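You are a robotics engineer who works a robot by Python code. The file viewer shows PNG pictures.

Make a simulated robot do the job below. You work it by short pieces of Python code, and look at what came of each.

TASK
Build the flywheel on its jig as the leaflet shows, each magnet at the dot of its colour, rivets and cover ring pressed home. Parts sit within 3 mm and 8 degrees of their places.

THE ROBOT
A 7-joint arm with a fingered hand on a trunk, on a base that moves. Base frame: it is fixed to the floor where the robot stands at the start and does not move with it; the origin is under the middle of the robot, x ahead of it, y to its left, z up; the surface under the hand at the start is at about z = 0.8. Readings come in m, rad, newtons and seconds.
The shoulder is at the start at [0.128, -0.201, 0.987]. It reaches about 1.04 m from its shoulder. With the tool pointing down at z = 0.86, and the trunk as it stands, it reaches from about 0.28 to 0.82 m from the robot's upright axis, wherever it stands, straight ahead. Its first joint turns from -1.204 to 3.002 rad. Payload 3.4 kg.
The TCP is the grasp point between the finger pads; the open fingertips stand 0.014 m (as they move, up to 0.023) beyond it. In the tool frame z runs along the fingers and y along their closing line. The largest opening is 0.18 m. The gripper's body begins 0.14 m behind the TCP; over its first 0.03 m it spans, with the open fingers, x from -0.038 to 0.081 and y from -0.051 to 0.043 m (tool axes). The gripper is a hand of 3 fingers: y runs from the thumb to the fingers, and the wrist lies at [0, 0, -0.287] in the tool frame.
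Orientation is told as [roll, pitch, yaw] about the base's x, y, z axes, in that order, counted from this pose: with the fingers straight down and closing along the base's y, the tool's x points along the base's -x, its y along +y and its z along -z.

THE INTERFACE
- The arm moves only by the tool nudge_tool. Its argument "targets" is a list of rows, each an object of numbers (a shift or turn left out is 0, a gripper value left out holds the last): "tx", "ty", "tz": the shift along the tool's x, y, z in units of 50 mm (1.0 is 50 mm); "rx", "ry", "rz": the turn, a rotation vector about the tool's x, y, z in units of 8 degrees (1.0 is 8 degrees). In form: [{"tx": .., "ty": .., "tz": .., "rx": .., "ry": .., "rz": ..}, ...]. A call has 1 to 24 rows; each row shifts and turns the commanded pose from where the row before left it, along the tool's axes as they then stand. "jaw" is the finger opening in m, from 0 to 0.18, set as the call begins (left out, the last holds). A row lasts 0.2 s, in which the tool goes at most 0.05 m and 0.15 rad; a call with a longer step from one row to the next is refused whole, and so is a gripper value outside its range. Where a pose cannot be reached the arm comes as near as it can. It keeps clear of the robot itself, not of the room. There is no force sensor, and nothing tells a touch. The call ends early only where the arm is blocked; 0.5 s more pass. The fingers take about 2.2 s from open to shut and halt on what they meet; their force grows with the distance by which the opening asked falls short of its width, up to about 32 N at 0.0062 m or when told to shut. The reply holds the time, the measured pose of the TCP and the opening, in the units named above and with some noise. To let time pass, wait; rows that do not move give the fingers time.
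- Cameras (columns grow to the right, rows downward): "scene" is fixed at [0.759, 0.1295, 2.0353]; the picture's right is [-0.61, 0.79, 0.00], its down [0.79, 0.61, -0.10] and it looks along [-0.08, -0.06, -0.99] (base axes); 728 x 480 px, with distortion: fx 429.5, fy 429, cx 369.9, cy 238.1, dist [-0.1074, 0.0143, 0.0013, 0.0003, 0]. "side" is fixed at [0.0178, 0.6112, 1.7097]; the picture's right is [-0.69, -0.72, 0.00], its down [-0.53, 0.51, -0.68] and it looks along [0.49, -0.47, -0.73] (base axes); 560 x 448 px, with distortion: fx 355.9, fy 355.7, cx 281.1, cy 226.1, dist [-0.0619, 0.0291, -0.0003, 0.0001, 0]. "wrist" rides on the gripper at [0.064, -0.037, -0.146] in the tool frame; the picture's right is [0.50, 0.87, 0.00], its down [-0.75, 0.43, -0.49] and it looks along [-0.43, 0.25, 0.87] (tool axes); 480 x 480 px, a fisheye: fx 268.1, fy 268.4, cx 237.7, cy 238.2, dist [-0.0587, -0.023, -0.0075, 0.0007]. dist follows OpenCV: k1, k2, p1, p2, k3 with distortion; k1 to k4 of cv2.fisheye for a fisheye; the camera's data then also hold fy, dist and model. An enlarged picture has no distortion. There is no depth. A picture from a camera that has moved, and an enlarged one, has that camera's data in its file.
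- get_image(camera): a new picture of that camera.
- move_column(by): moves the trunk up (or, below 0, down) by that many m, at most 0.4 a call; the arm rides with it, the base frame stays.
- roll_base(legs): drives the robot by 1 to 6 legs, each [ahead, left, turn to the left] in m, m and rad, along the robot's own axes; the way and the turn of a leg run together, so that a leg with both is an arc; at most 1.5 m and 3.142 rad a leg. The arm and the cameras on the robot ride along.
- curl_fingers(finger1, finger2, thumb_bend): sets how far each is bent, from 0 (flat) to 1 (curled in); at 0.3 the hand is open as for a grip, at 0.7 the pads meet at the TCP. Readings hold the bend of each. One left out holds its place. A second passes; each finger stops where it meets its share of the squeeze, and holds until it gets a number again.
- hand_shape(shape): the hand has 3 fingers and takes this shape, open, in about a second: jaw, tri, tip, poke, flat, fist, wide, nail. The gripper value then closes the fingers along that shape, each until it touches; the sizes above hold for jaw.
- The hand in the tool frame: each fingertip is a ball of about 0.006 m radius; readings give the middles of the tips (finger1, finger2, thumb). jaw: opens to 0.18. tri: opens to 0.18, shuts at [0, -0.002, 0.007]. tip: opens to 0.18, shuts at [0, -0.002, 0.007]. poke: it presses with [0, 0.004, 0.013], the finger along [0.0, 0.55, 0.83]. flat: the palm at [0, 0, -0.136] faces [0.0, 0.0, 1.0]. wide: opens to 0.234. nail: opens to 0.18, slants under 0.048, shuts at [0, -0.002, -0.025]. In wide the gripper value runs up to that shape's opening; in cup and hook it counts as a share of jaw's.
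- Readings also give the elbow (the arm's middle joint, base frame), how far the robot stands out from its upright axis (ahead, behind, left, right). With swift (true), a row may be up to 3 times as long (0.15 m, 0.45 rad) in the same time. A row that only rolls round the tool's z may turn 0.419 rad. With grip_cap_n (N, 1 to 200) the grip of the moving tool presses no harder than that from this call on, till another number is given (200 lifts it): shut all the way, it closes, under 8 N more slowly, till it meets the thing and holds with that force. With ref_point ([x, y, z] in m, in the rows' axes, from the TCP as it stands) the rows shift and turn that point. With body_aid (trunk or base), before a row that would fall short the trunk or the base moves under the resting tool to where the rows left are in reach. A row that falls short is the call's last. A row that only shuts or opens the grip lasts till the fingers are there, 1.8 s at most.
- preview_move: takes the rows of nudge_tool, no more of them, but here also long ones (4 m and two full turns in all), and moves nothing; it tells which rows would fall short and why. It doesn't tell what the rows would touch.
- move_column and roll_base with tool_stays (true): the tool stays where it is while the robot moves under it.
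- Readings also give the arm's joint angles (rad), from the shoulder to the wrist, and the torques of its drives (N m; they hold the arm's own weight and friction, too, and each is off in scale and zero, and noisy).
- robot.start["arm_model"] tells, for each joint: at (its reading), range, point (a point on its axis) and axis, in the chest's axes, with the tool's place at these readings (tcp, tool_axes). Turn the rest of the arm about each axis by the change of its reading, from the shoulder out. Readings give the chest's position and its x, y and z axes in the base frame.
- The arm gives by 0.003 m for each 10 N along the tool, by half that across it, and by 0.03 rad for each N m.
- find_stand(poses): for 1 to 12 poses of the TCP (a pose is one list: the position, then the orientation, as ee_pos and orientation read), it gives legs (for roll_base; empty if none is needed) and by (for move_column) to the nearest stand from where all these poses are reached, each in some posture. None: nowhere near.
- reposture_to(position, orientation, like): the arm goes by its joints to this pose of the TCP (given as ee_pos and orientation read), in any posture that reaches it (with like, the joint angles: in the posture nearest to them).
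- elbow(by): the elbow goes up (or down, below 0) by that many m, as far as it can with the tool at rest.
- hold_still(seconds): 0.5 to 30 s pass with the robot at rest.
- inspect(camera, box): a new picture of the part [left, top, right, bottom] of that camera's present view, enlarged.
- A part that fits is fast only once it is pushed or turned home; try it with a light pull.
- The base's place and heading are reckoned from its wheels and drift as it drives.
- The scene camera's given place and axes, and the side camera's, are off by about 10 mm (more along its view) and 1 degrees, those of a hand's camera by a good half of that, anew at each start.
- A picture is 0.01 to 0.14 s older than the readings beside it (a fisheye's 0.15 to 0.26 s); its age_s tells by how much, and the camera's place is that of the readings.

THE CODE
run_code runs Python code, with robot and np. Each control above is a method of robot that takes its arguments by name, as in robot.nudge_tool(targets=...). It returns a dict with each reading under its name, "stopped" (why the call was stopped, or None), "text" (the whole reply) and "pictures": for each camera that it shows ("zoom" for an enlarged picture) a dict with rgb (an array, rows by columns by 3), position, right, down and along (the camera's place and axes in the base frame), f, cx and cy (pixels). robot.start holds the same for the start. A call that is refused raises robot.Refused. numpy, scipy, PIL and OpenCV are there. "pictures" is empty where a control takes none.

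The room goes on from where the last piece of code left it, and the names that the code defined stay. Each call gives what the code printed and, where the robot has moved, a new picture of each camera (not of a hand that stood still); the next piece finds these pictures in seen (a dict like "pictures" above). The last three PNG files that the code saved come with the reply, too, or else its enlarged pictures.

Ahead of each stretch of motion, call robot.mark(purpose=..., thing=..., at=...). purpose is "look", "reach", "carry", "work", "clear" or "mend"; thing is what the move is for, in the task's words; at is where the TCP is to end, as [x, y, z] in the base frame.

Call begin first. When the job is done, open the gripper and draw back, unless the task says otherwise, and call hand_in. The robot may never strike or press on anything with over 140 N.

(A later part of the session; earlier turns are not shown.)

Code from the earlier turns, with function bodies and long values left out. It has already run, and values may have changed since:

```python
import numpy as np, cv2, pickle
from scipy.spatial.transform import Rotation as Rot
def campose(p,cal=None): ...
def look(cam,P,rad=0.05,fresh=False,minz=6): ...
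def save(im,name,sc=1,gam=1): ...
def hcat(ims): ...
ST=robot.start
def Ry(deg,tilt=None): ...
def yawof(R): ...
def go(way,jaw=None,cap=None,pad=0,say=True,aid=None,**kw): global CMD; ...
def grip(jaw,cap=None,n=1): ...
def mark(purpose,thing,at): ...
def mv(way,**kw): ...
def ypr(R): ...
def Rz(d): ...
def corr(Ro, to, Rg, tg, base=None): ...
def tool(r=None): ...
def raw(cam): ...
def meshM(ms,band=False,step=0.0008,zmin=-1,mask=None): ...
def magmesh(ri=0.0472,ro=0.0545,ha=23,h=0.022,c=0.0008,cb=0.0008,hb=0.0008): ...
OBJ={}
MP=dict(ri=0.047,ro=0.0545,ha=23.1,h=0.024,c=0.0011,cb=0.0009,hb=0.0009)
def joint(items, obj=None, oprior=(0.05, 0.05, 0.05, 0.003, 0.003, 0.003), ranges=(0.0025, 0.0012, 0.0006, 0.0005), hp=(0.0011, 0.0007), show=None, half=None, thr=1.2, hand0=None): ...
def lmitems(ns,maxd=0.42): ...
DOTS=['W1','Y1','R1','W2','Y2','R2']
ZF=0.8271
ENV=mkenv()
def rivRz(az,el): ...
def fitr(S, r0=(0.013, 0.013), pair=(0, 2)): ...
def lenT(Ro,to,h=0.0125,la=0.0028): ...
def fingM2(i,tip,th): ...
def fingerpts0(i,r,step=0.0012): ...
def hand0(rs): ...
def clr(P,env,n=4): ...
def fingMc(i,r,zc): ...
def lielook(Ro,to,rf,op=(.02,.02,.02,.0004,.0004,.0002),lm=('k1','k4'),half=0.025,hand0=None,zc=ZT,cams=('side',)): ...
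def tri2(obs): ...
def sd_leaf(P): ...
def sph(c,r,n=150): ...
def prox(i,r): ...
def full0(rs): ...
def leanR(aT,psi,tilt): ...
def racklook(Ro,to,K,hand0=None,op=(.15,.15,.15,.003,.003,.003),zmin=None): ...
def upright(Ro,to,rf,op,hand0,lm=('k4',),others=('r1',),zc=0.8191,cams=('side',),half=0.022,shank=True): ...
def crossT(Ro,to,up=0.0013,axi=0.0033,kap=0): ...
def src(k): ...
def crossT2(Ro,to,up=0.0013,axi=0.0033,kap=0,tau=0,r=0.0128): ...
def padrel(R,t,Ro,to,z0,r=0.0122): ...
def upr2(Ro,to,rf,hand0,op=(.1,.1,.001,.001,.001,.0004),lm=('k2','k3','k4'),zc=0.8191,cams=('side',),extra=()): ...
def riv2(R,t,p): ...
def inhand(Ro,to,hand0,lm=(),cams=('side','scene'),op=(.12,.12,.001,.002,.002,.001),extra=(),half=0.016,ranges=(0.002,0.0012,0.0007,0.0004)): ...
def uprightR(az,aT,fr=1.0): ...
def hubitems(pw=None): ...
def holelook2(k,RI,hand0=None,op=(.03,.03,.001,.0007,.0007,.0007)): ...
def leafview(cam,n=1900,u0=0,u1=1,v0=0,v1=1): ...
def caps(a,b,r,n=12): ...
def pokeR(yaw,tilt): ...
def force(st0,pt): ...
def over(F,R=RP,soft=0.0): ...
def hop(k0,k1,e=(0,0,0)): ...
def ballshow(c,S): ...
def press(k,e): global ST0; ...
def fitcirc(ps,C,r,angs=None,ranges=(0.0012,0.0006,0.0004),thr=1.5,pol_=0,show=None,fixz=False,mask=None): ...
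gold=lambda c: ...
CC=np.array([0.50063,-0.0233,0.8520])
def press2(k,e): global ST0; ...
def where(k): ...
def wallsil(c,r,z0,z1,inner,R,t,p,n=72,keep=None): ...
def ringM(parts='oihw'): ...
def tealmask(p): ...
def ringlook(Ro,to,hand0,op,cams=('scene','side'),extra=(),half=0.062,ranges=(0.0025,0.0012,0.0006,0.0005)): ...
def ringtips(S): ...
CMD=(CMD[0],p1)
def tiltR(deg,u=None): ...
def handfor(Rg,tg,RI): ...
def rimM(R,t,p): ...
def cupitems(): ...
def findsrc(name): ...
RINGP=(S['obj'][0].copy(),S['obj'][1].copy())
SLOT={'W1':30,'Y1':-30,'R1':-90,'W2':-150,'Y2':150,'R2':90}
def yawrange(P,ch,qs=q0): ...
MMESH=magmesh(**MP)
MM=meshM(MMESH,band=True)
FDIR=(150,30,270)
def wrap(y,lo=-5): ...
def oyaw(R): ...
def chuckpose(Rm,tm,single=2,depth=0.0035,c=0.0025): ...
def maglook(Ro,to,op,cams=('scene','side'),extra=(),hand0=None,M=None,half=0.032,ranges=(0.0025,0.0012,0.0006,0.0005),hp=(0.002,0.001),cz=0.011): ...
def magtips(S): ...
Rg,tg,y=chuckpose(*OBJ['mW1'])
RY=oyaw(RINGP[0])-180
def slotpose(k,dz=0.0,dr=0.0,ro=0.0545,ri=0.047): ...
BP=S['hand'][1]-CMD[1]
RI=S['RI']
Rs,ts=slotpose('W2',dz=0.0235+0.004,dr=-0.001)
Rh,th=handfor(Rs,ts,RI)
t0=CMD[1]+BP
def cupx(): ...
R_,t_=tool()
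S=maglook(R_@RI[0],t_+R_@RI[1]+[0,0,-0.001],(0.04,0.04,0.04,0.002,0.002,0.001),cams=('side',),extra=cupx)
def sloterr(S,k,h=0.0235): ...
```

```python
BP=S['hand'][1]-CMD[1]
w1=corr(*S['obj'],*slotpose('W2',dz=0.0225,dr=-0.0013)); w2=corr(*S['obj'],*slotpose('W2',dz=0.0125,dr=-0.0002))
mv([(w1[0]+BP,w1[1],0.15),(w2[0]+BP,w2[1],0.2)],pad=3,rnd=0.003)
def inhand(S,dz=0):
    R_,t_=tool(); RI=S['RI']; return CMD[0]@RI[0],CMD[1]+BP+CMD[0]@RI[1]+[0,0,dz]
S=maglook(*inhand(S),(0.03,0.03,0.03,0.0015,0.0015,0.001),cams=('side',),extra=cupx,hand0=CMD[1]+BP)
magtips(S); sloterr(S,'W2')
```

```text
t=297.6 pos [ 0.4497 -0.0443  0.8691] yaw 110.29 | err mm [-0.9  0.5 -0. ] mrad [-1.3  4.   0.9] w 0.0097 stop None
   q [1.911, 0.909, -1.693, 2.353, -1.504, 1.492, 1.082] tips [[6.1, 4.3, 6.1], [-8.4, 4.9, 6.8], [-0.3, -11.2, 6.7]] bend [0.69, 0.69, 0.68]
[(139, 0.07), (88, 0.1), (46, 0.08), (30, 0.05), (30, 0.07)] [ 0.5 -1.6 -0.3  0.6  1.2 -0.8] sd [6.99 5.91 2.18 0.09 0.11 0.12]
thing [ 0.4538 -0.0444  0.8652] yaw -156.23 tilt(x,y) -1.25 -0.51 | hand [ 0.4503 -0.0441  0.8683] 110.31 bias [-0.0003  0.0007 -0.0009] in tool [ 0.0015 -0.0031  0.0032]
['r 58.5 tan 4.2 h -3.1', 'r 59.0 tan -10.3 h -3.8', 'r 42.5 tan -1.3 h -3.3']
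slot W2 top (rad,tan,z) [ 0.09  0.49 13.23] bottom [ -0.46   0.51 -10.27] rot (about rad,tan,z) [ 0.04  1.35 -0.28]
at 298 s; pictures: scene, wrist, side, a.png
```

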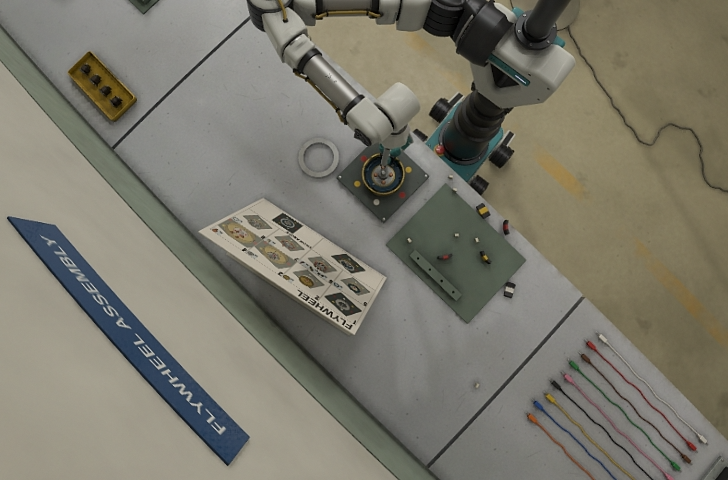

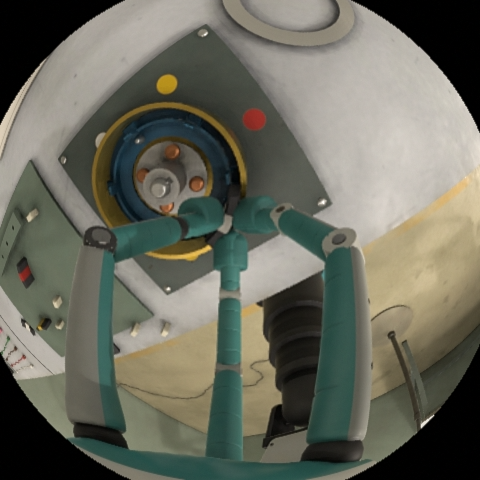

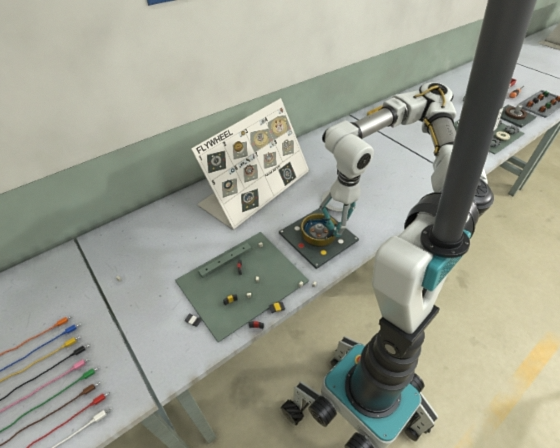

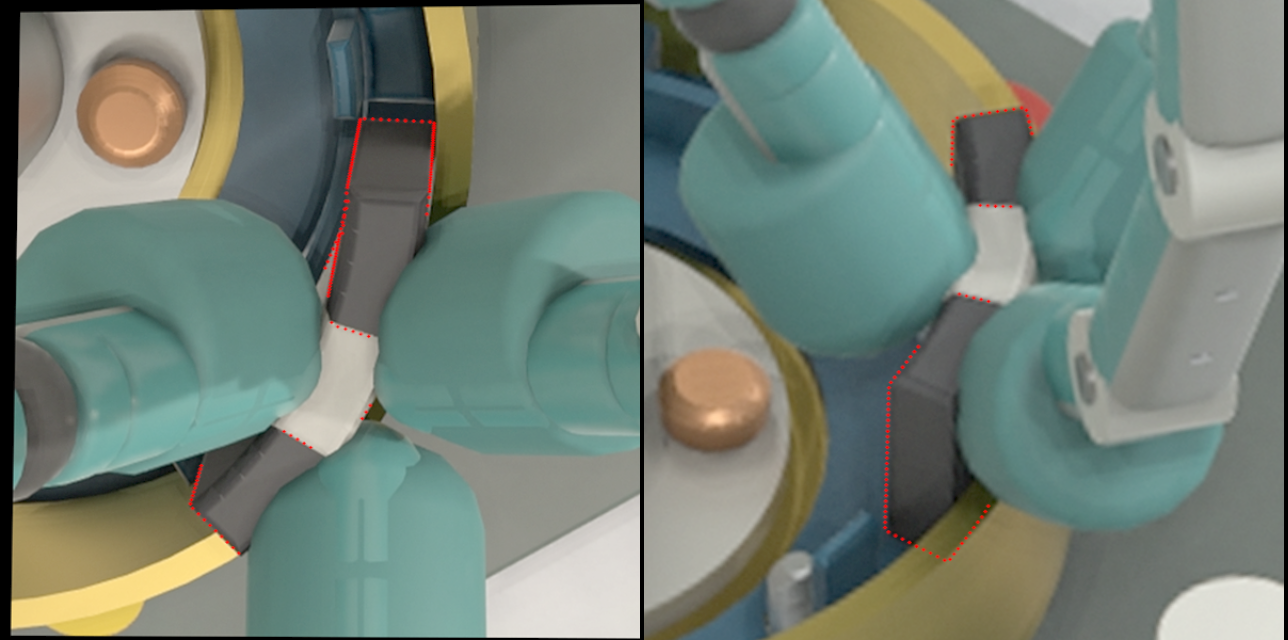

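```python
BP=S['hand'][1]-CMD[1]
w2=corr(*S['obj'],*slotpose('W2',dz=0.0089,dr=0.0001))
mv([(w2[0]+BP,w2[1],0.1)],pad=3)
S=maglook(*inhand(S),(0.03,0.03,0.03,0.0015,0.0015,0.001),cams=('side',),extra=cupx,hand0=CMD[1]+BP)
magtips(S); sloterr(S,'W2')
```

```text
t=298.7 pos [ 0.4513 -0.0431  0.8651] yaw 110.30 | err mm [0.8 1.3 0.2] mrad [-0.1 -2.7 -4. ] w 0.0098 stop None
   q [1.902, 0.897, -1.7, 2.335, -1.499, 1.497, 1.077] tips [[6.1, 4.3, 6.1], [-8.4, 3.6, 6.2], [-0.3, -11.2, 6.7]] bend [0.69, 0.69, 0.68]
[(141, 0.07), (82, 0.09), (49, 0.07), (30, 0.06), (30, 0.08), (22, 0.06)] [-0.  -1.4 -0.1 -0.8  0.4 -0.5] sd [6.42 5.58 2.12 0.08 0.1  0.12]
thing [ 0.4541 -0.0437  0.8616] yaw -156.34 tilt(x,y) 0.15 -0.51 | hand [ 0.4504 -0.0434  0.8645] 110.33 bias [-0.      0.001  -0.0004] in tool [ 0.0016 -0.0032  0.003 ]
['r 58.6 tan 4.1 h -3.3', 'r 57.8 tan -10.3 h -3.5', 'r 42.6 tan -1.4 h -3.5']
slot W2 top (rad,tan,z) [-0.44 -0.05  9.59] bottom [ -0.48  -0.26 -13.91] rot (about rad,tan,z) [-0.53  0.07 -0.4 ]
at 299 s; pictures: scene, wrist, side, a.png
```

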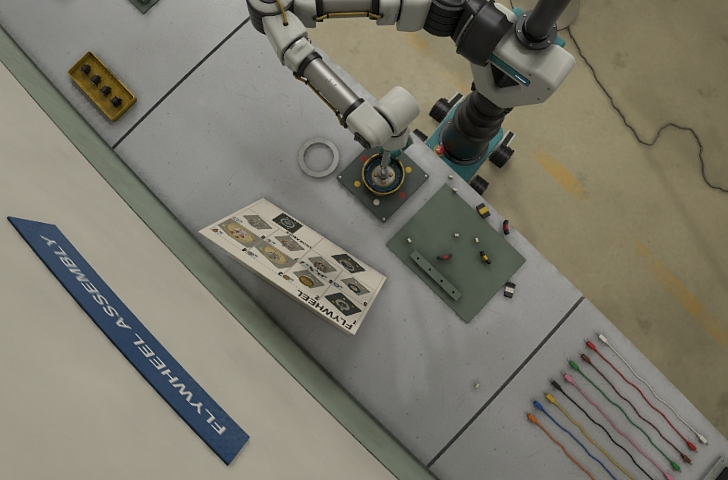

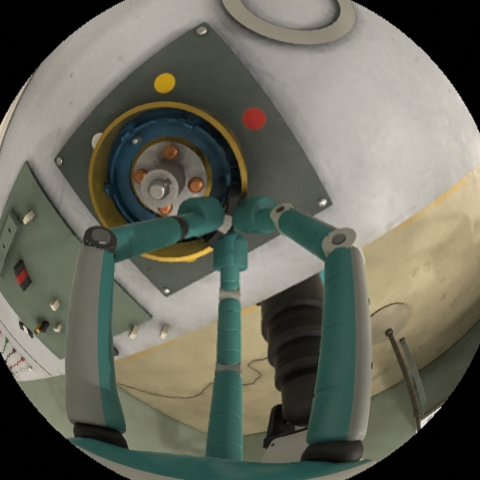

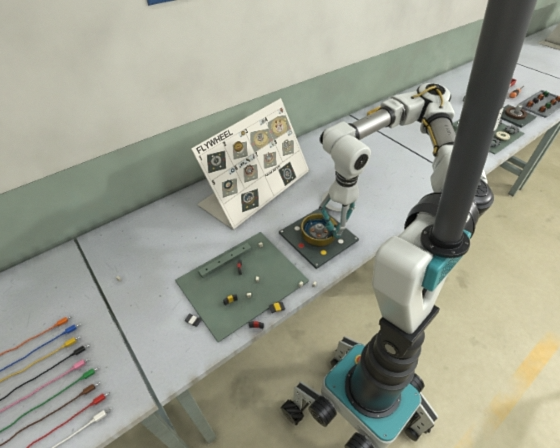

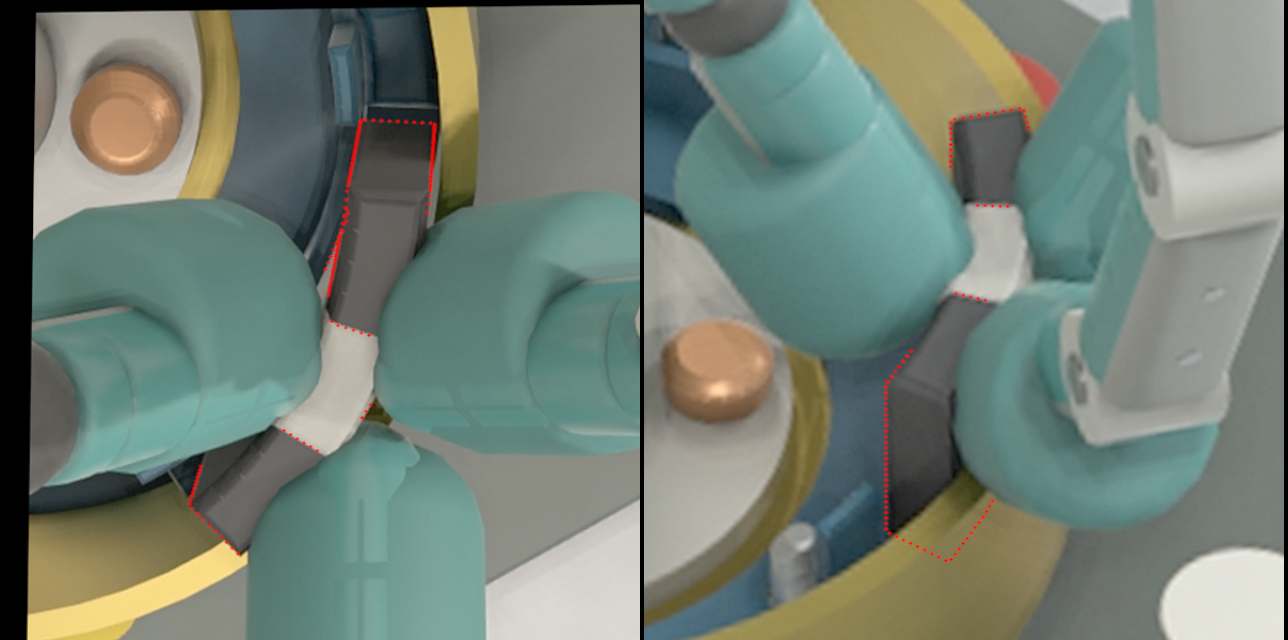

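```python
BP=S['hand'][1]-CMD[1]
w2=corr(*S['obj'],*slotpose('W2',dz=0.0086,dr=0.0003))
mv([(w2[0]+BP,CMD[0],0.1)],pad=1,say=False)
mark('clear','white magnet',CMD[1]+BP)
grip(0.018,n=3)
S=maglook(*slotpose('W2',dz=0.0005),(0.03,0.03,0.03,0.0015,0.0015,0.003),cams=('side',),extra=cupx,hand0=CMD[1]+BP)
magtips(S); sloterr(S,'W2')
```

```text
t=301.1 pos [ 0.4505 -0.0444  0.866 ] yaw 110.30 | err mm [0.7 0.3 2.1] mrad [-0.1 -2.7 -4. ] w 0.0162 stop None
   q [1.901, 0.901, -1.7, 2.337, -1.503, 1.496, 1.075] tips [[11.2, 6.4, 6.3], [-11.0, 6.7, 6.0], [0.4, -14.1, 6.5]] bend [0.67, 0.68, 0.66]
[(199, 0.06), (120, 0.11), (50, 0.09), (30, 0.07), (30, 0.07)] [ 0.  -0.4  0.3 -0.1  1.3 -1. ] sd [7.1  5.96 2.4  0.07 0.11 0.14]
thing [ 0.4534 -0.0443  0.8536] yaw -155.85 tilt(x,y) -0.99 -0.81 | hand [ 0.4503 -0.0442  0.8639] 110.31 bias [ 0.0006  0.0006 -0.    ] in tool [ 0.0011 -0.0025  0.0103]
['r 61.1 tan 9.4 h 4.0', 'r 60.6 tan -12.8 h 4.1', 'r 39.2 tan -0.0 h 3.9']
slot W2 top (rad,tan,z) [0.42 0.21 1.64] bottom [ -0.09   0.07 -21.86] rot (about rad,tan,z) [-0.34  1.24  0.09]
at 301 s; pictures: scene, wrist, side, a.png
```

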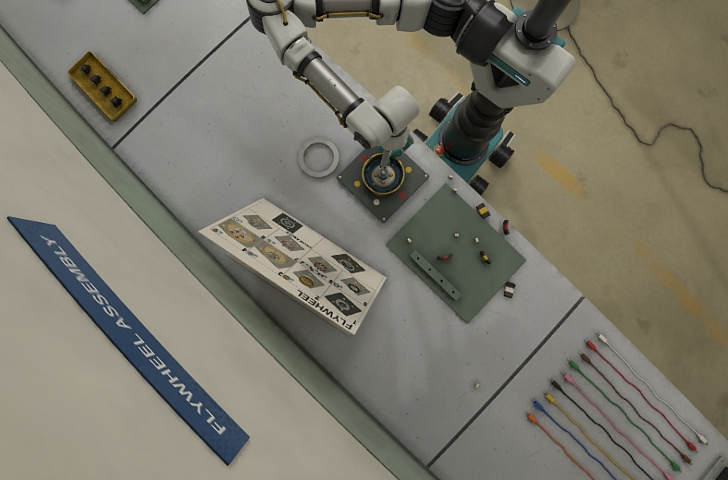

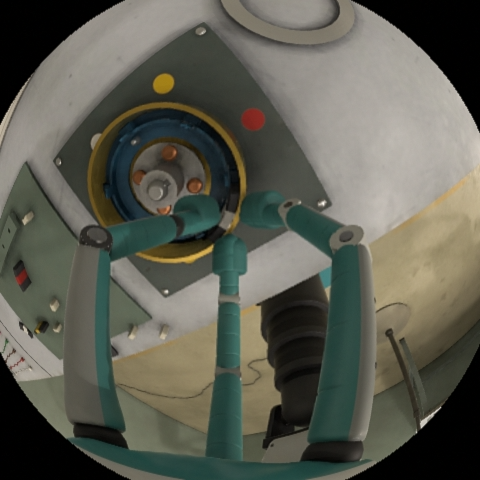

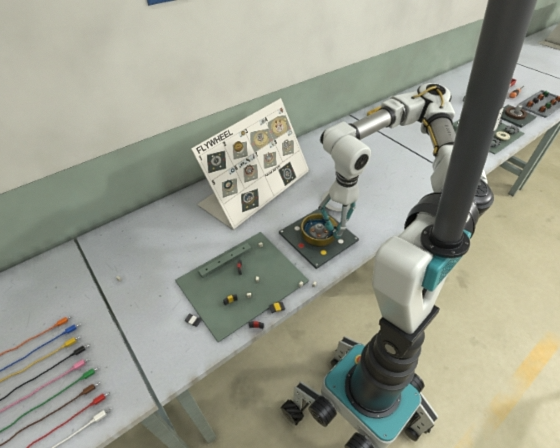

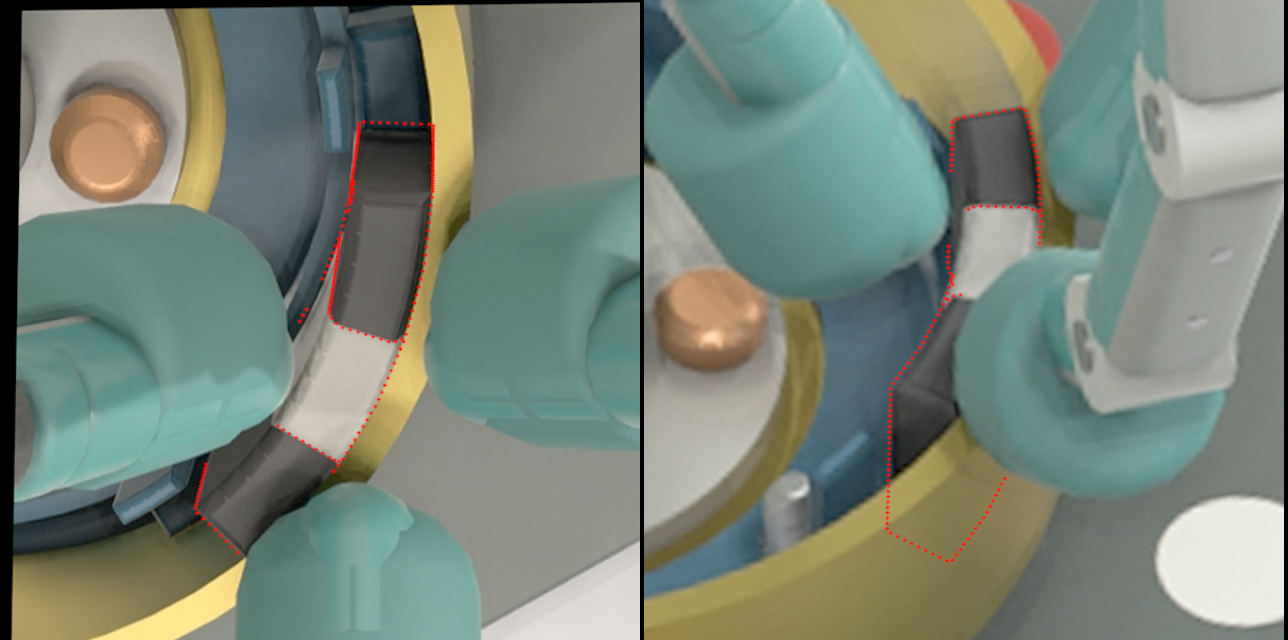

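```python
SEATED={}   # slot key or lug angle -> half angle
def cupvis(P,p,skip=None):
    c=campose(p)[1]; d=c-P; d/=np.linalg.norm(d,axis=1,keepdims=True); s=np.arange(0.0006,0.045,0.0006)
    Q=P[:,None,:]+d[:,None,:]*s[None,:,None]; z=Q[...,2]
    r=np.hypot(Q[...,0]-CC[0],Q[...,1]-CC[1]); hit=(r>0.0552)&(r<0.0590)&(z<CC[2]+0.0002)
    c0=RINGP[1]; r2=np.hypot(Q[...,0]-c0[0],Q[...,1]-c0[1]); a=np.degrees(np.arctan2(Q[...,1]-c0[1],Q[...,0]-c0[0]))-RY; al=np.abs((a+30)%60-30)
    hit|=(r2>0.0442)&(r2<0.0469)&((z<ZF+0.0100)|((al<5.3)&(z<ZF+0.0202)))
    hit|=(r2>0.0469)&(r2<0.0550)&(al<6.7)&(z<ZF+0.0100)
    hit|=((r<0.0138)&(z<0.8532))|((r<0.0075)&(z<0.860))
    for k,ha in SEATED.items():
        if k==skip: continue
        ak=SLOT[k] if isinstance(k,str) else k
        hit|=(r2>0.0469)&(r2<0.0548)&(np.abs((a-ak+180)%360-180)<ha)&(z<CC[2]+0.0006)
    return ~hit.any(1)
def MMc(skip=None): return meshM(MMESH,band=True,mask=lambda P,p:cupvis(P,p,skip))
S=maglook(*slotpose('W2',dz=0.0005),(0.03,0.03,0.03,0.0015,0.0015,0.003),cams=('side','scene'),extra=cupx,hand0=CMD[1]+BP,M=MMc('W2'))
magtips(S); sloterr(S,'W2')
```

```text
[(151, 0.05), (91, 0.13), (96, 0.14), (50, 0.09), (30, 0.06), (30, 0.07)] [-0.9 -0.1  0.3 -0.1  1.4 -0.9] sd [6.5  6.47 2.2  0.06 0.07 0.13]
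thing [ 0.4534 -0.0441  0.8535] yaw -155.87 tilt(x,y) -1.14 -0.32 | hand [ 0.4503 -0.0441  0.8639] 110.31 bias [0.0006 0.0006 0.    ] in tool [ 0.001  -0.0025  0.0105]
['r 61.1 tan 9.5 h 4.1', 'r 60.5 tan -12.6 h 4.4', 'r 39.2 tan 0.1 h 4.1']
slot W2 top (rad,tan,z) [0.41 0.05 1.5 ] bottom [ -0.07   0.12 -21.99] rot (about rad,tan,z) [0.17 1.17 0.07]
at 301 s; pictures: a.png
```

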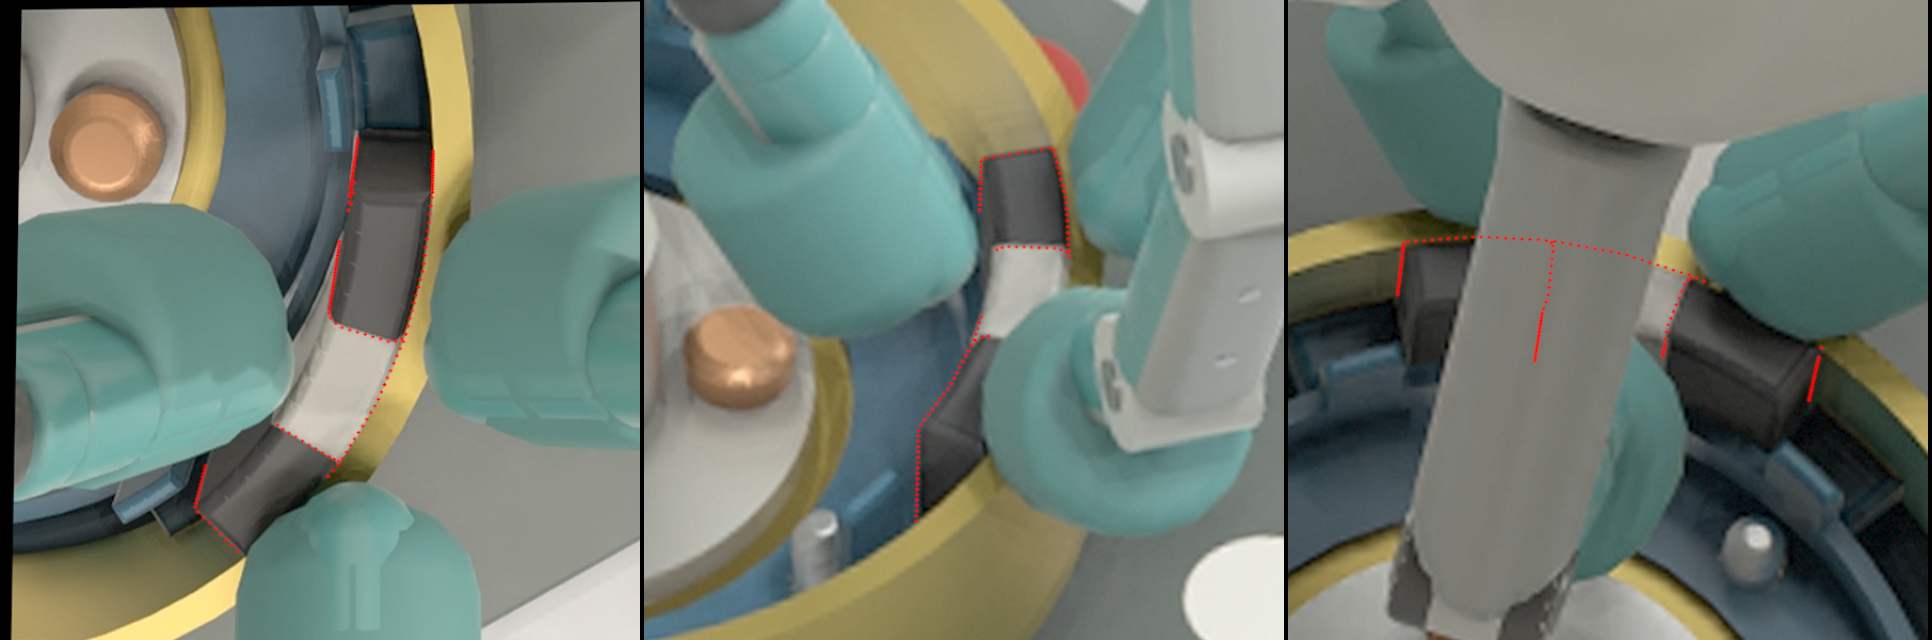

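```python
SEATED['W2']=23.2; ENV.pop('mW1',None); FIN={'W2':S['obj']}
BPJ=S['hand'][1]-CMD[1]
Rg,tg,y=chuckpose(*OBJ['mR2'],single=0); print(tg,y)
print(clr(full0([0.021]*3)@Rg.T+tg,ENV))
BP=np.array([0.0,0.001,-0.0012])
t0=CMD[1]+BP
mark('reach','red magnet',tg)
mv([(t0+[0,0,0.026],CMD[0],0.6),(t0+[0.03,0.08,0.034],Ry(102)),(tg+[-0.015,-0.04,0.045],Ry(y+3)),(tg+[0,0,0.024],Rg,0.6)],jaw=0.030,pad=3,rnd=0.02)
matx=lambda:lmitems(DOTS+['k1','k2','k3','k4'])
S=maglook(*OBJ['mR2'],(0.003,0.003,0.03,0.002,0.002,0.0005),cams=('side',),extra=matx)
magtips(S)
```

```text
[0.5774 0.2578 0.833 ] 79.7922274681523
[(5.9, 'mR2'), (14.1, 'mat'), (14.7, 'rack'), (19.8, 'table')]
t=303.8 pos [0.5786 0.2555 0.8564] yaw 79.81 | err mm [ 1.2 -1.3 -1.8] mrad [-4.6  2.9  0.4] w 0.0297 stop None
   q [1.854, 0.028, -1.71, 1.431, -1.408, 1.463, 1.562] tips [[18.4, 10.4, 6.3], [-19.0, 10.7, 7.3], [-0.2, -21.2, 8.0]] bend [0.63, 0.63, 0.63]
[(226, 0.07), (231, 0.08), (30, 0.08), (30, 0.08), (30, 0.13)] [-1.4 -0.5  0.8  0.5  2.3 -0.6] sd [2.63 2.59 2.57 0.07 0.08 0.16]
thing [0.5755 0.2559 0.8296] yaw 49.95 tilt(x,y) -0.01 0.06 | hand [0.5787 0.2577 0.8555] 79.89 bias [ 0.0013  0.0009 -0.0027] in tool [0.0022 0.0027 0.0258]
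['r 33.0 tan -1.4 h 19.6', 'r 67.5 tan 17.5 h 18.5', 'r 67.7 tan -19.5 h 17.7']
at 304 s; pictures: scene, wrist, side, a.png
```

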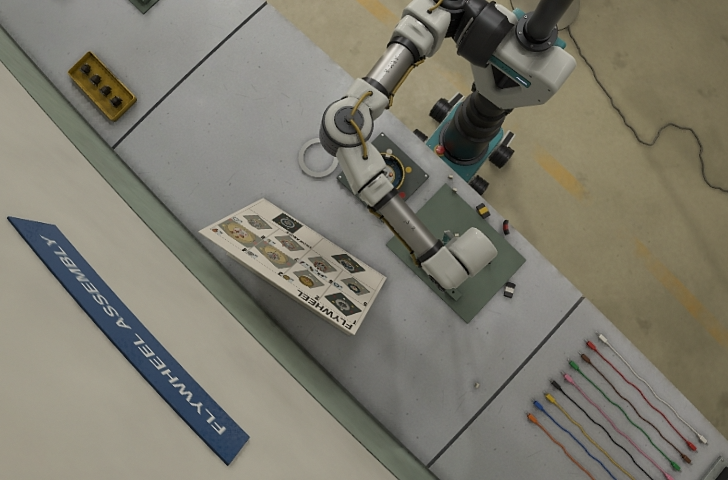

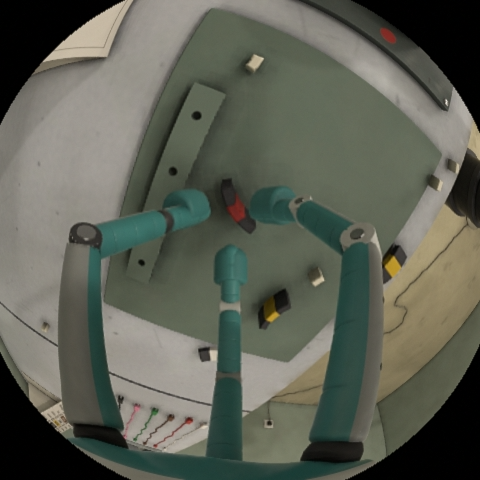

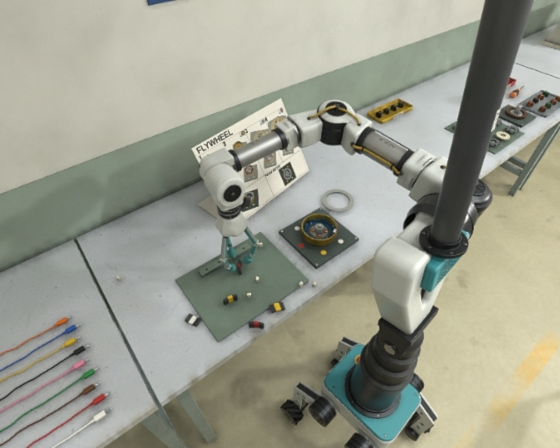

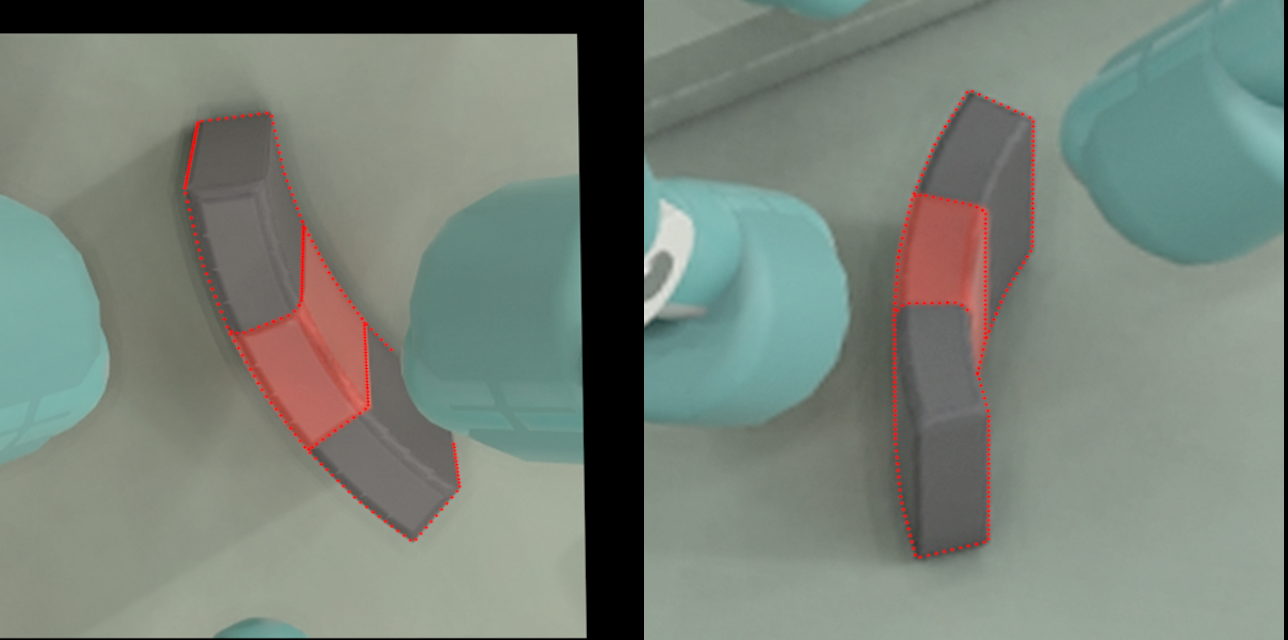

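```python
def takeup(k,single,name,M=None,depth=0.0039,c=0.0025,cap=6,extra=None,cams=('side',),cz=0.011,half=0.032):
    global BP,S
    OBJ[k]=(Rz(oyaw(S['obj'][0])),S['obj'][1].copy()); BP=S['hand'][1]-CMD[1]; off=S['hand'][1]-tool()[1]
    Rg,tg,y=chuckpose(*OBJ[k],single=single,depth=depth,c=c)
    mark('reach',name,tg)
    mv([(tg+[0,0,0.012],Rg,0.5),(tg,Rg,0.3)],pad=1,say=False)
    e=tool()[1]+off-tg; print('arrival error',np.round(e*1000,1))
    grip(0.0,cap=cap,n=3)
    S=maglook(*OBJ[k],(0.03,0.03,0.03,0.002,0.002,0.0007),cams=cams,extra=matx if extra is None else extra,hand0=CMD[1]+BP,M=M,cz=cz,half=half)
    magtips(S)
takeup('mR2',0,'red magnet')
```

```text
arrival error [-1.2  2.4  2.1]
t=306.8 pos [0.5762 0.2578 0.8357] yaw 79.81 | err mm [0.  0.9 0.2] mrad [-3.6  2.7 -2.3] w 0.0078 stop None
   q [1.826, 0.024, -1.731, 1.436, -1.435, 1.435, 1.571] tips [[9.8, 6.4, 6.8], [-7.3, 2.5, 7.7], [-0.1, -7.6, 6.0]] bend [0.68, 0.7, 0.68]
[(130, 0.08), (107, 0.09), (30, 0.08), (30, 0.09), (30, 0.12)] [-2.3  0.1  0.7  0.7  1.9 -1. ] sd [5.87 5.19 2.76 0.08 0.09 0.15]
thing [0.575  0.2544 0.8299] yaw 47.24 tilt(x,y) -2.93 -2.99 | hand [0.5769 0.2588 0.8333] 79.87 bias [ 0.0008  0.0019 -0.0022] in tool [0.0046 0.0011 0.0033]
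['r 43.4 tan 1.7 h -2.9', 'r 60.2 tan 7.6 h -5.1', 'r 59.4 tan -4.8 h -3.3']
at 307 s; pictures: scene, wrist, side, a.png
```

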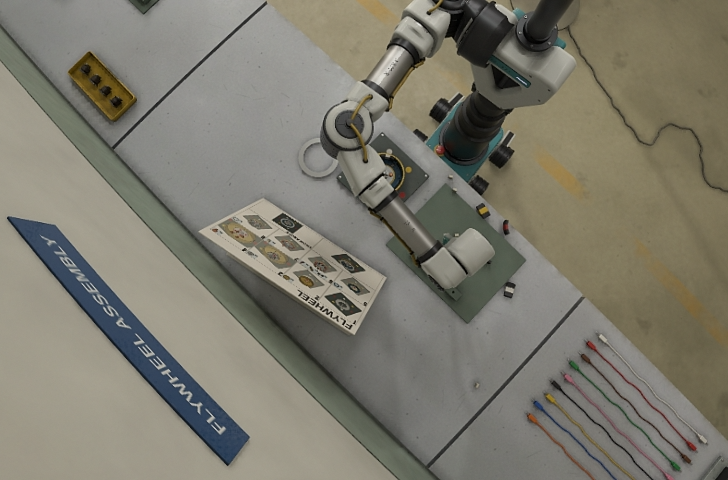

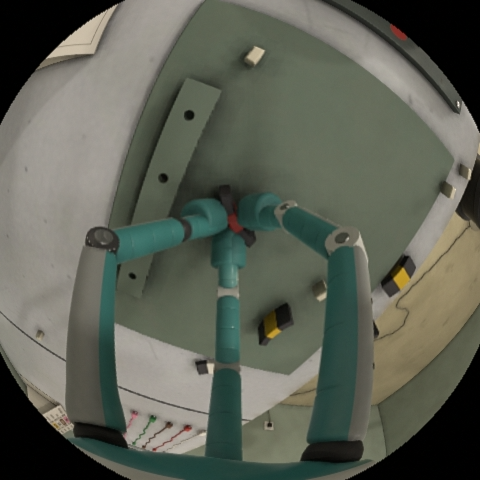

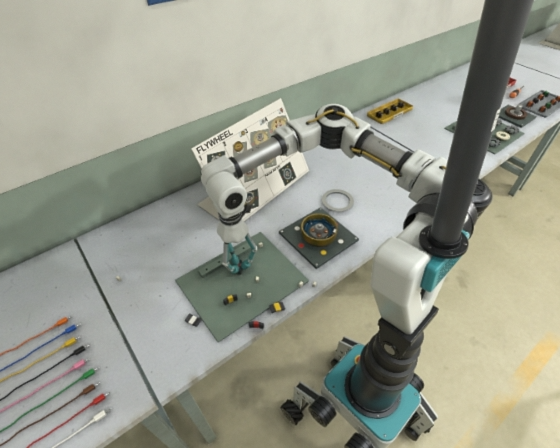

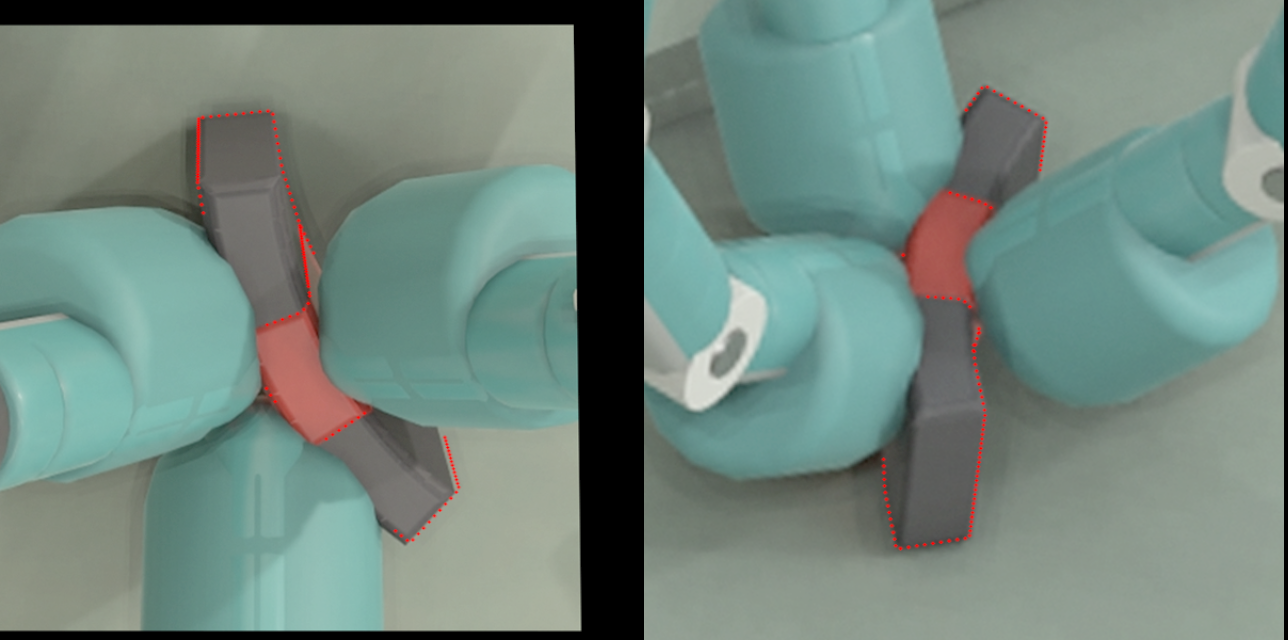

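```python
def bring(slot,name,M=None,h=0.0235,rel=0.0095,bj=None,cams=('side',),cz=0.011,half=0.032,zc=0.866,dr=-0.001):
    global BP,S
    BP=S['hand'][1]-CMD[1]; RI=S['RI']; t0=CMD[1]+BP
    Rs,ts=slotpose(slot,dz=h+0.004,dr=dr); Rh,th=handfor(Rs,ts,RI)
    mark('carry',name,handfor(*slotpose(slot,dz=rel),RI)[1])
    u=(th-t0)*[1,1,0]; u/=np.linalg.norm(u); zt=zc+h+0.003
    bj=np.array([0,0.0008,-0.0012]) if bj is None else bj
    way=[(t0+[0,0,0.012]-BP,CMD[0],0.25),(np.r_[(t0+0.02*u)[:2],zt]-BP,CMD[0]),(np.r_[(th-0.02*u)[:2],zt+0.002]-bj,Rh),(th-bj,Rh,0.4)]
    go(way,pad=3,rnd=0.02); BP=bj
    S=maglook(*inhand(S),(0.05,0.05,0.05,0.002,0.002,0.001),cams=cams,extra=cupx,M=M or MMc(slot),cz=cz,half=half,ranges=(0.0035,0.002,0.001,0.0005))
    magtips(S); sloterr(S,slot,h)
bring('R2','red magnet')
```

```text
t=309.5 pos [0.5044 0.0308 0.8823] yaw 116.45 | err mm [ 0.2  0.2 -1.4] mrad [-3.6  0.8 -4.4] w 0.0068 stop None
   q [1.909, 0.571, -1.679, 2.042, -1.424, 1.581, 0.995] tips [[10.1, 4.7, 6.3], [-6.2, 1.6, 6.9], [-0.1, -7.6, 6.0]] bend [0.68, 0.7, 0.68]
[(129, 0.05), (121, 0.2), (60, 0.06), (30, 0.07), (16, 0.33), (22, 0.05)] [ 2.6 -1.   0.1 -0.5  1.4 -0.2] sd [5.47 6.58 2.35 0.11 0.1  0.14]
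thing [0.5051 0.0274 0.879 ] yaw 84.27 tilt(x,y) 0.12 1.13 | hand [0.5038 0.0321 0.8822] 116.48 bias [-0.0004  0.0014 -0.0015] in tool [0.0045 0.0008 0.0036]
['r 43.8 tan 0.4 h -2.3', 'r 59.5 tan 6.4 h -3.9', 'r 59.1 tan -4.6 h -2.9']
slot R2 top (rad,tan,z) [-0.11  0.24 26.98] bottom [-0.57  0.24  3.49] rot (about rad,tan,z) [0.   1.13 0.21]
at 310 s; pictures: scene, wrist, side, a.png
```

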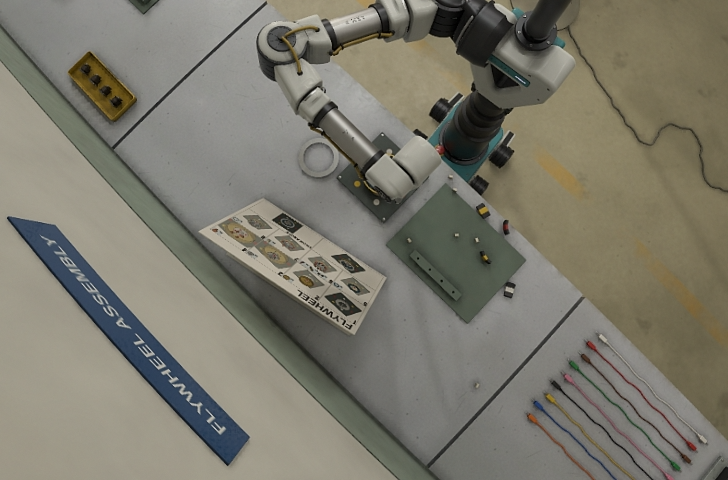

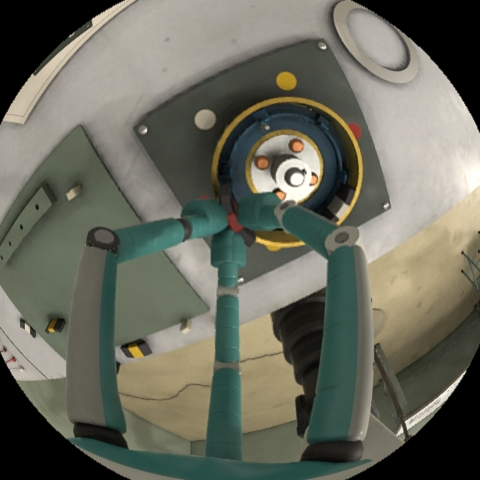

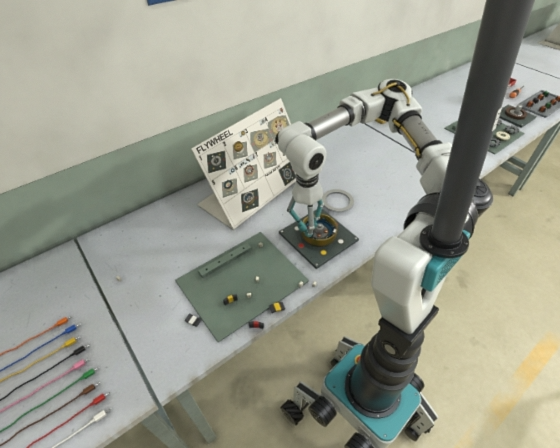

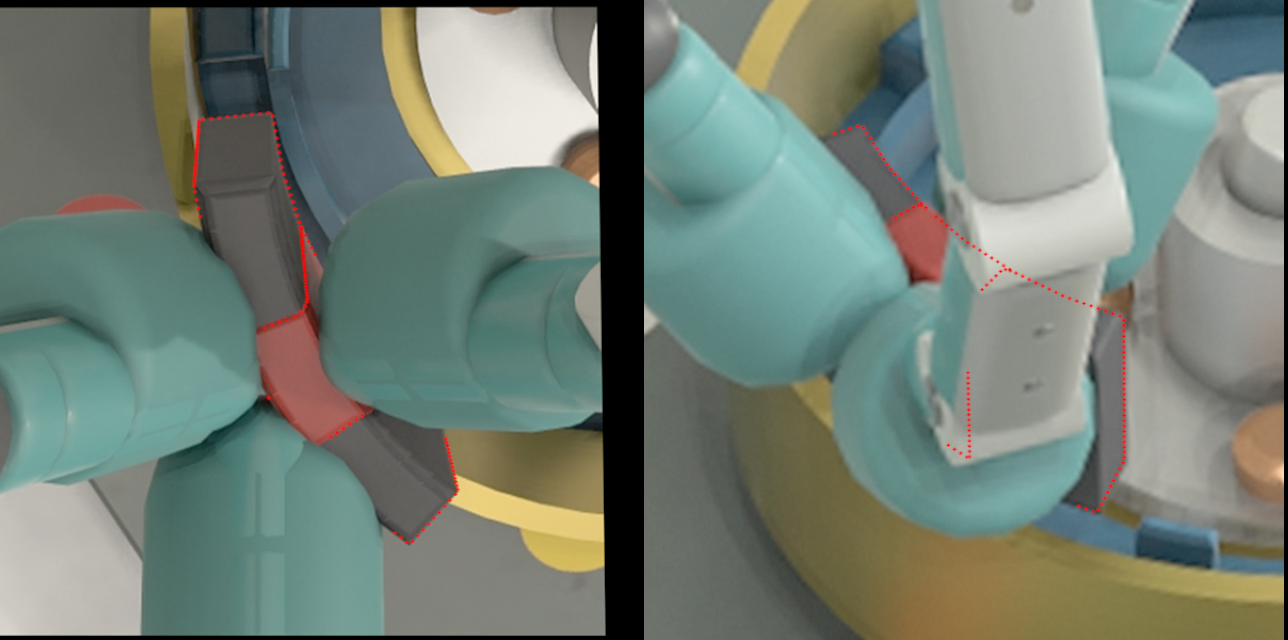

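```python
def lower(slot,dz,M=None,h=0.0235,cams=('side',),cz=0.011,half=0.032,dr=0.0001,dr0=-0.0008):
    global BP,S
    BP=S['hand'][1]-CMD[1]; Ro,to=S['obj']; way=[]
    if to[2]-h>CC[2]: w1=corr(Ro,to,*slotpose(slot,dz=h-0.0015,dr=dr0)); way.append((w1[0]+BP,w1[1],0.15))
    w2=corr(Ro,to,*slotpose(slot,dz=dz,dr=dr)); way.append((w2[0]+BP,w2[1],0.2 if way else 0.1))
    mv(way,pad=3,rnd=0.003,say=False)
    S=maglook(*inhand(S),(0.02,0.02,0.02,0.0015,0.0015,0.001),cams=cams,extra=cupx,hand0=CMD[1]+BP,M=M or MMc(slot),cz=cz,half=half)
    magtips(S); sloterr(S,slot,h)
def letgo(slot,name,jaw=0.018,M=None,h=0.0235,cams=('side',),cz=0.011,half=0.032,dz=0.0013):
    global BP,S
    BP=S['hand'][1]-CMD[1]
    mark('clear',name,CMD[1]+BP); grip(jaw,n=3)
    S=maglook(*slotpose(slot,dz=dz),(0.03,0.03,0.03,0.0015,0.0015,0.003),cams=cams,extra=cupx,hand0=CMD[1]+BP,M=M or MMc(slot),cz=cz,half=half)
    magtips(S); sloterr(S,slot,h)
lower('R2',0.0090)
```

```text
[(110, 0.12), (72, 0.1), (58, 0.04), (30, 0.06), (16, 0.15)] [ 0.1  0.5  0.4 -0.7  0.8 -0. ] sd [5.37 6.28 2.76 0.1  0.09 0.13]
thing [0.5063 0.0275 0.8616] yaw 85.57 tilt(x,y) 1.21 -0.48 | hand [0.5047 0.0322 0.8647] 116.48 bias [ 0.0002  0.0015 -0.001 ] in tool [0.0048 0.0006 0.0034]
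['r 42.8 tan 0.9 h -4.3', 'r 59.3 tan 6.6 h -2.9', 'r 59.2 tan -4.5 h -3.0']
slot R2 top (rad,tan,z) [ 0.06 -0.92  9.56] bottom [  0.21  -0.4  -13.93] rot (about rad,tan,z) [ 1.25 -0.37  1.52]
at 311 s; pictures: scene, wrist, side, a.png
```

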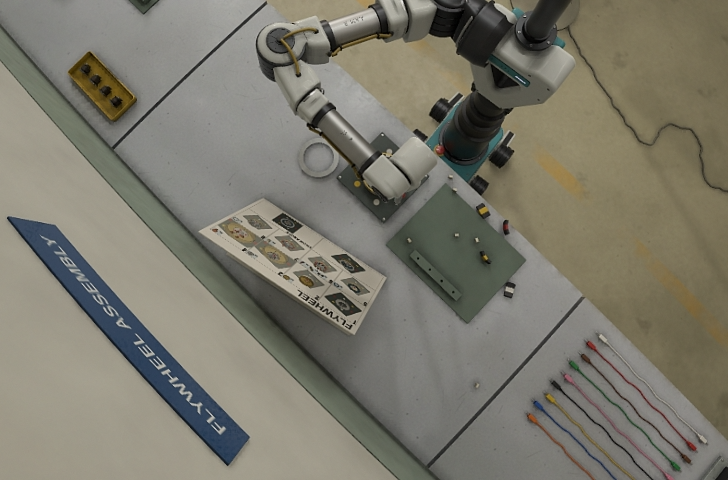

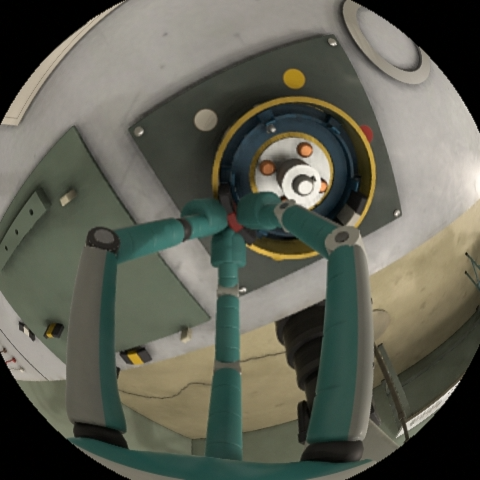

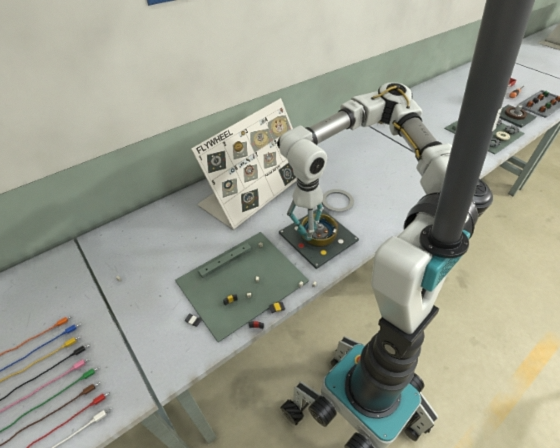

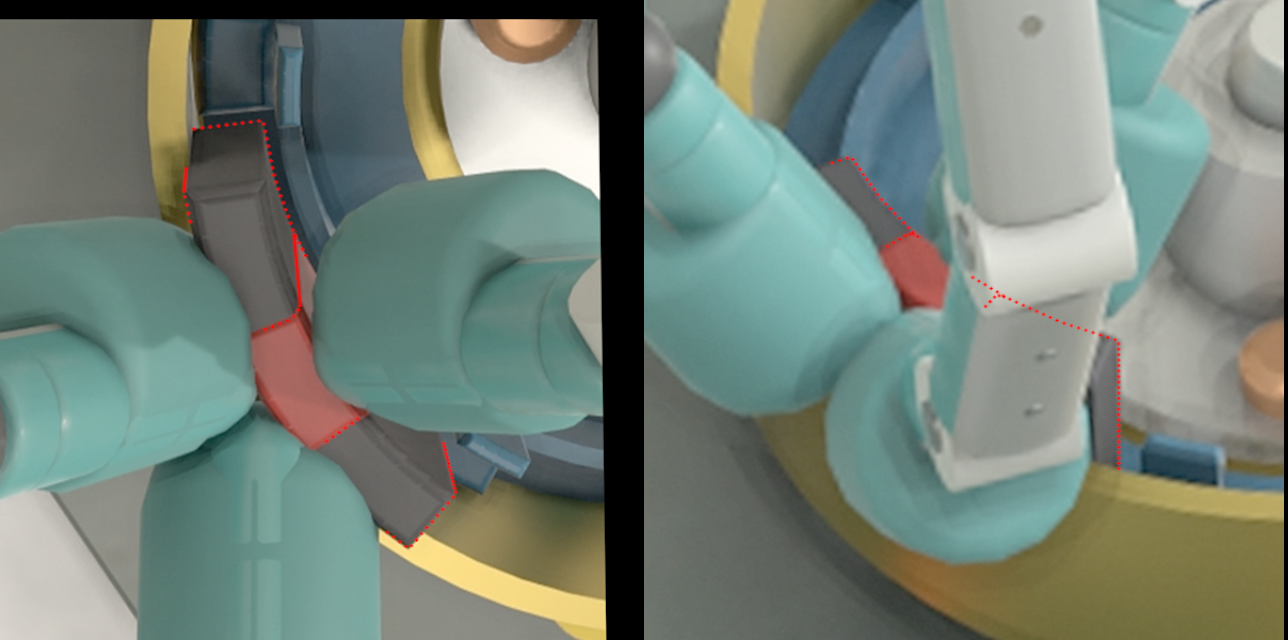

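```python
letgo('R2','red magnet')
```

```text
t=312.6 pos [0.506  0.0318 0.8654] yaw 116.43 | err mm [ 1.5  1.1 -0.4] mrad [-2.3  3.4 -1.1] w 0.0168 stop None
   q [1.876, 0.588, -1.689, 2.053, -1.461, 1.548, 0.99] tips [[14.0, 7.0, 8.2], [-13.2, 7.1, 7.5], [0.2, -15.1, 7.5]] bend [0.66, 0.66, 0.66]
[(173, 0.05), (64, 0.1), (60, 0.04), (30, 0.06), (23, 0.11)] [-0.3  0.1  1.1 -0.7  0.7 -0.1] sd [5.49 7.26 2.48 0.09 0.07 0.11]
thing [0.5049 0.0278 0.8538] yaw 85.45 tilt(x,y) 0.66 0.08 | hand [0.5047 0.0321 0.8644] 116.52 bias [ 0.0002  0.0013 -0.0014] in tool [0.0033 0.0013 0.0109]
['r 38.9 tan -0.6 h 3.4', 'r 63.6 tan 13.5 h 2.6', 'r 63.3 tan -12.4 h 2.8']
slot R2 top (rad,tan,z) [0.29 0.46 1.76] bottom [  0.23   0.73 -21.74] rot (about rad,tan,z) [0.65 0.14 1.39]
at 313 s; pictures: scene, wrist, side, a.png
```

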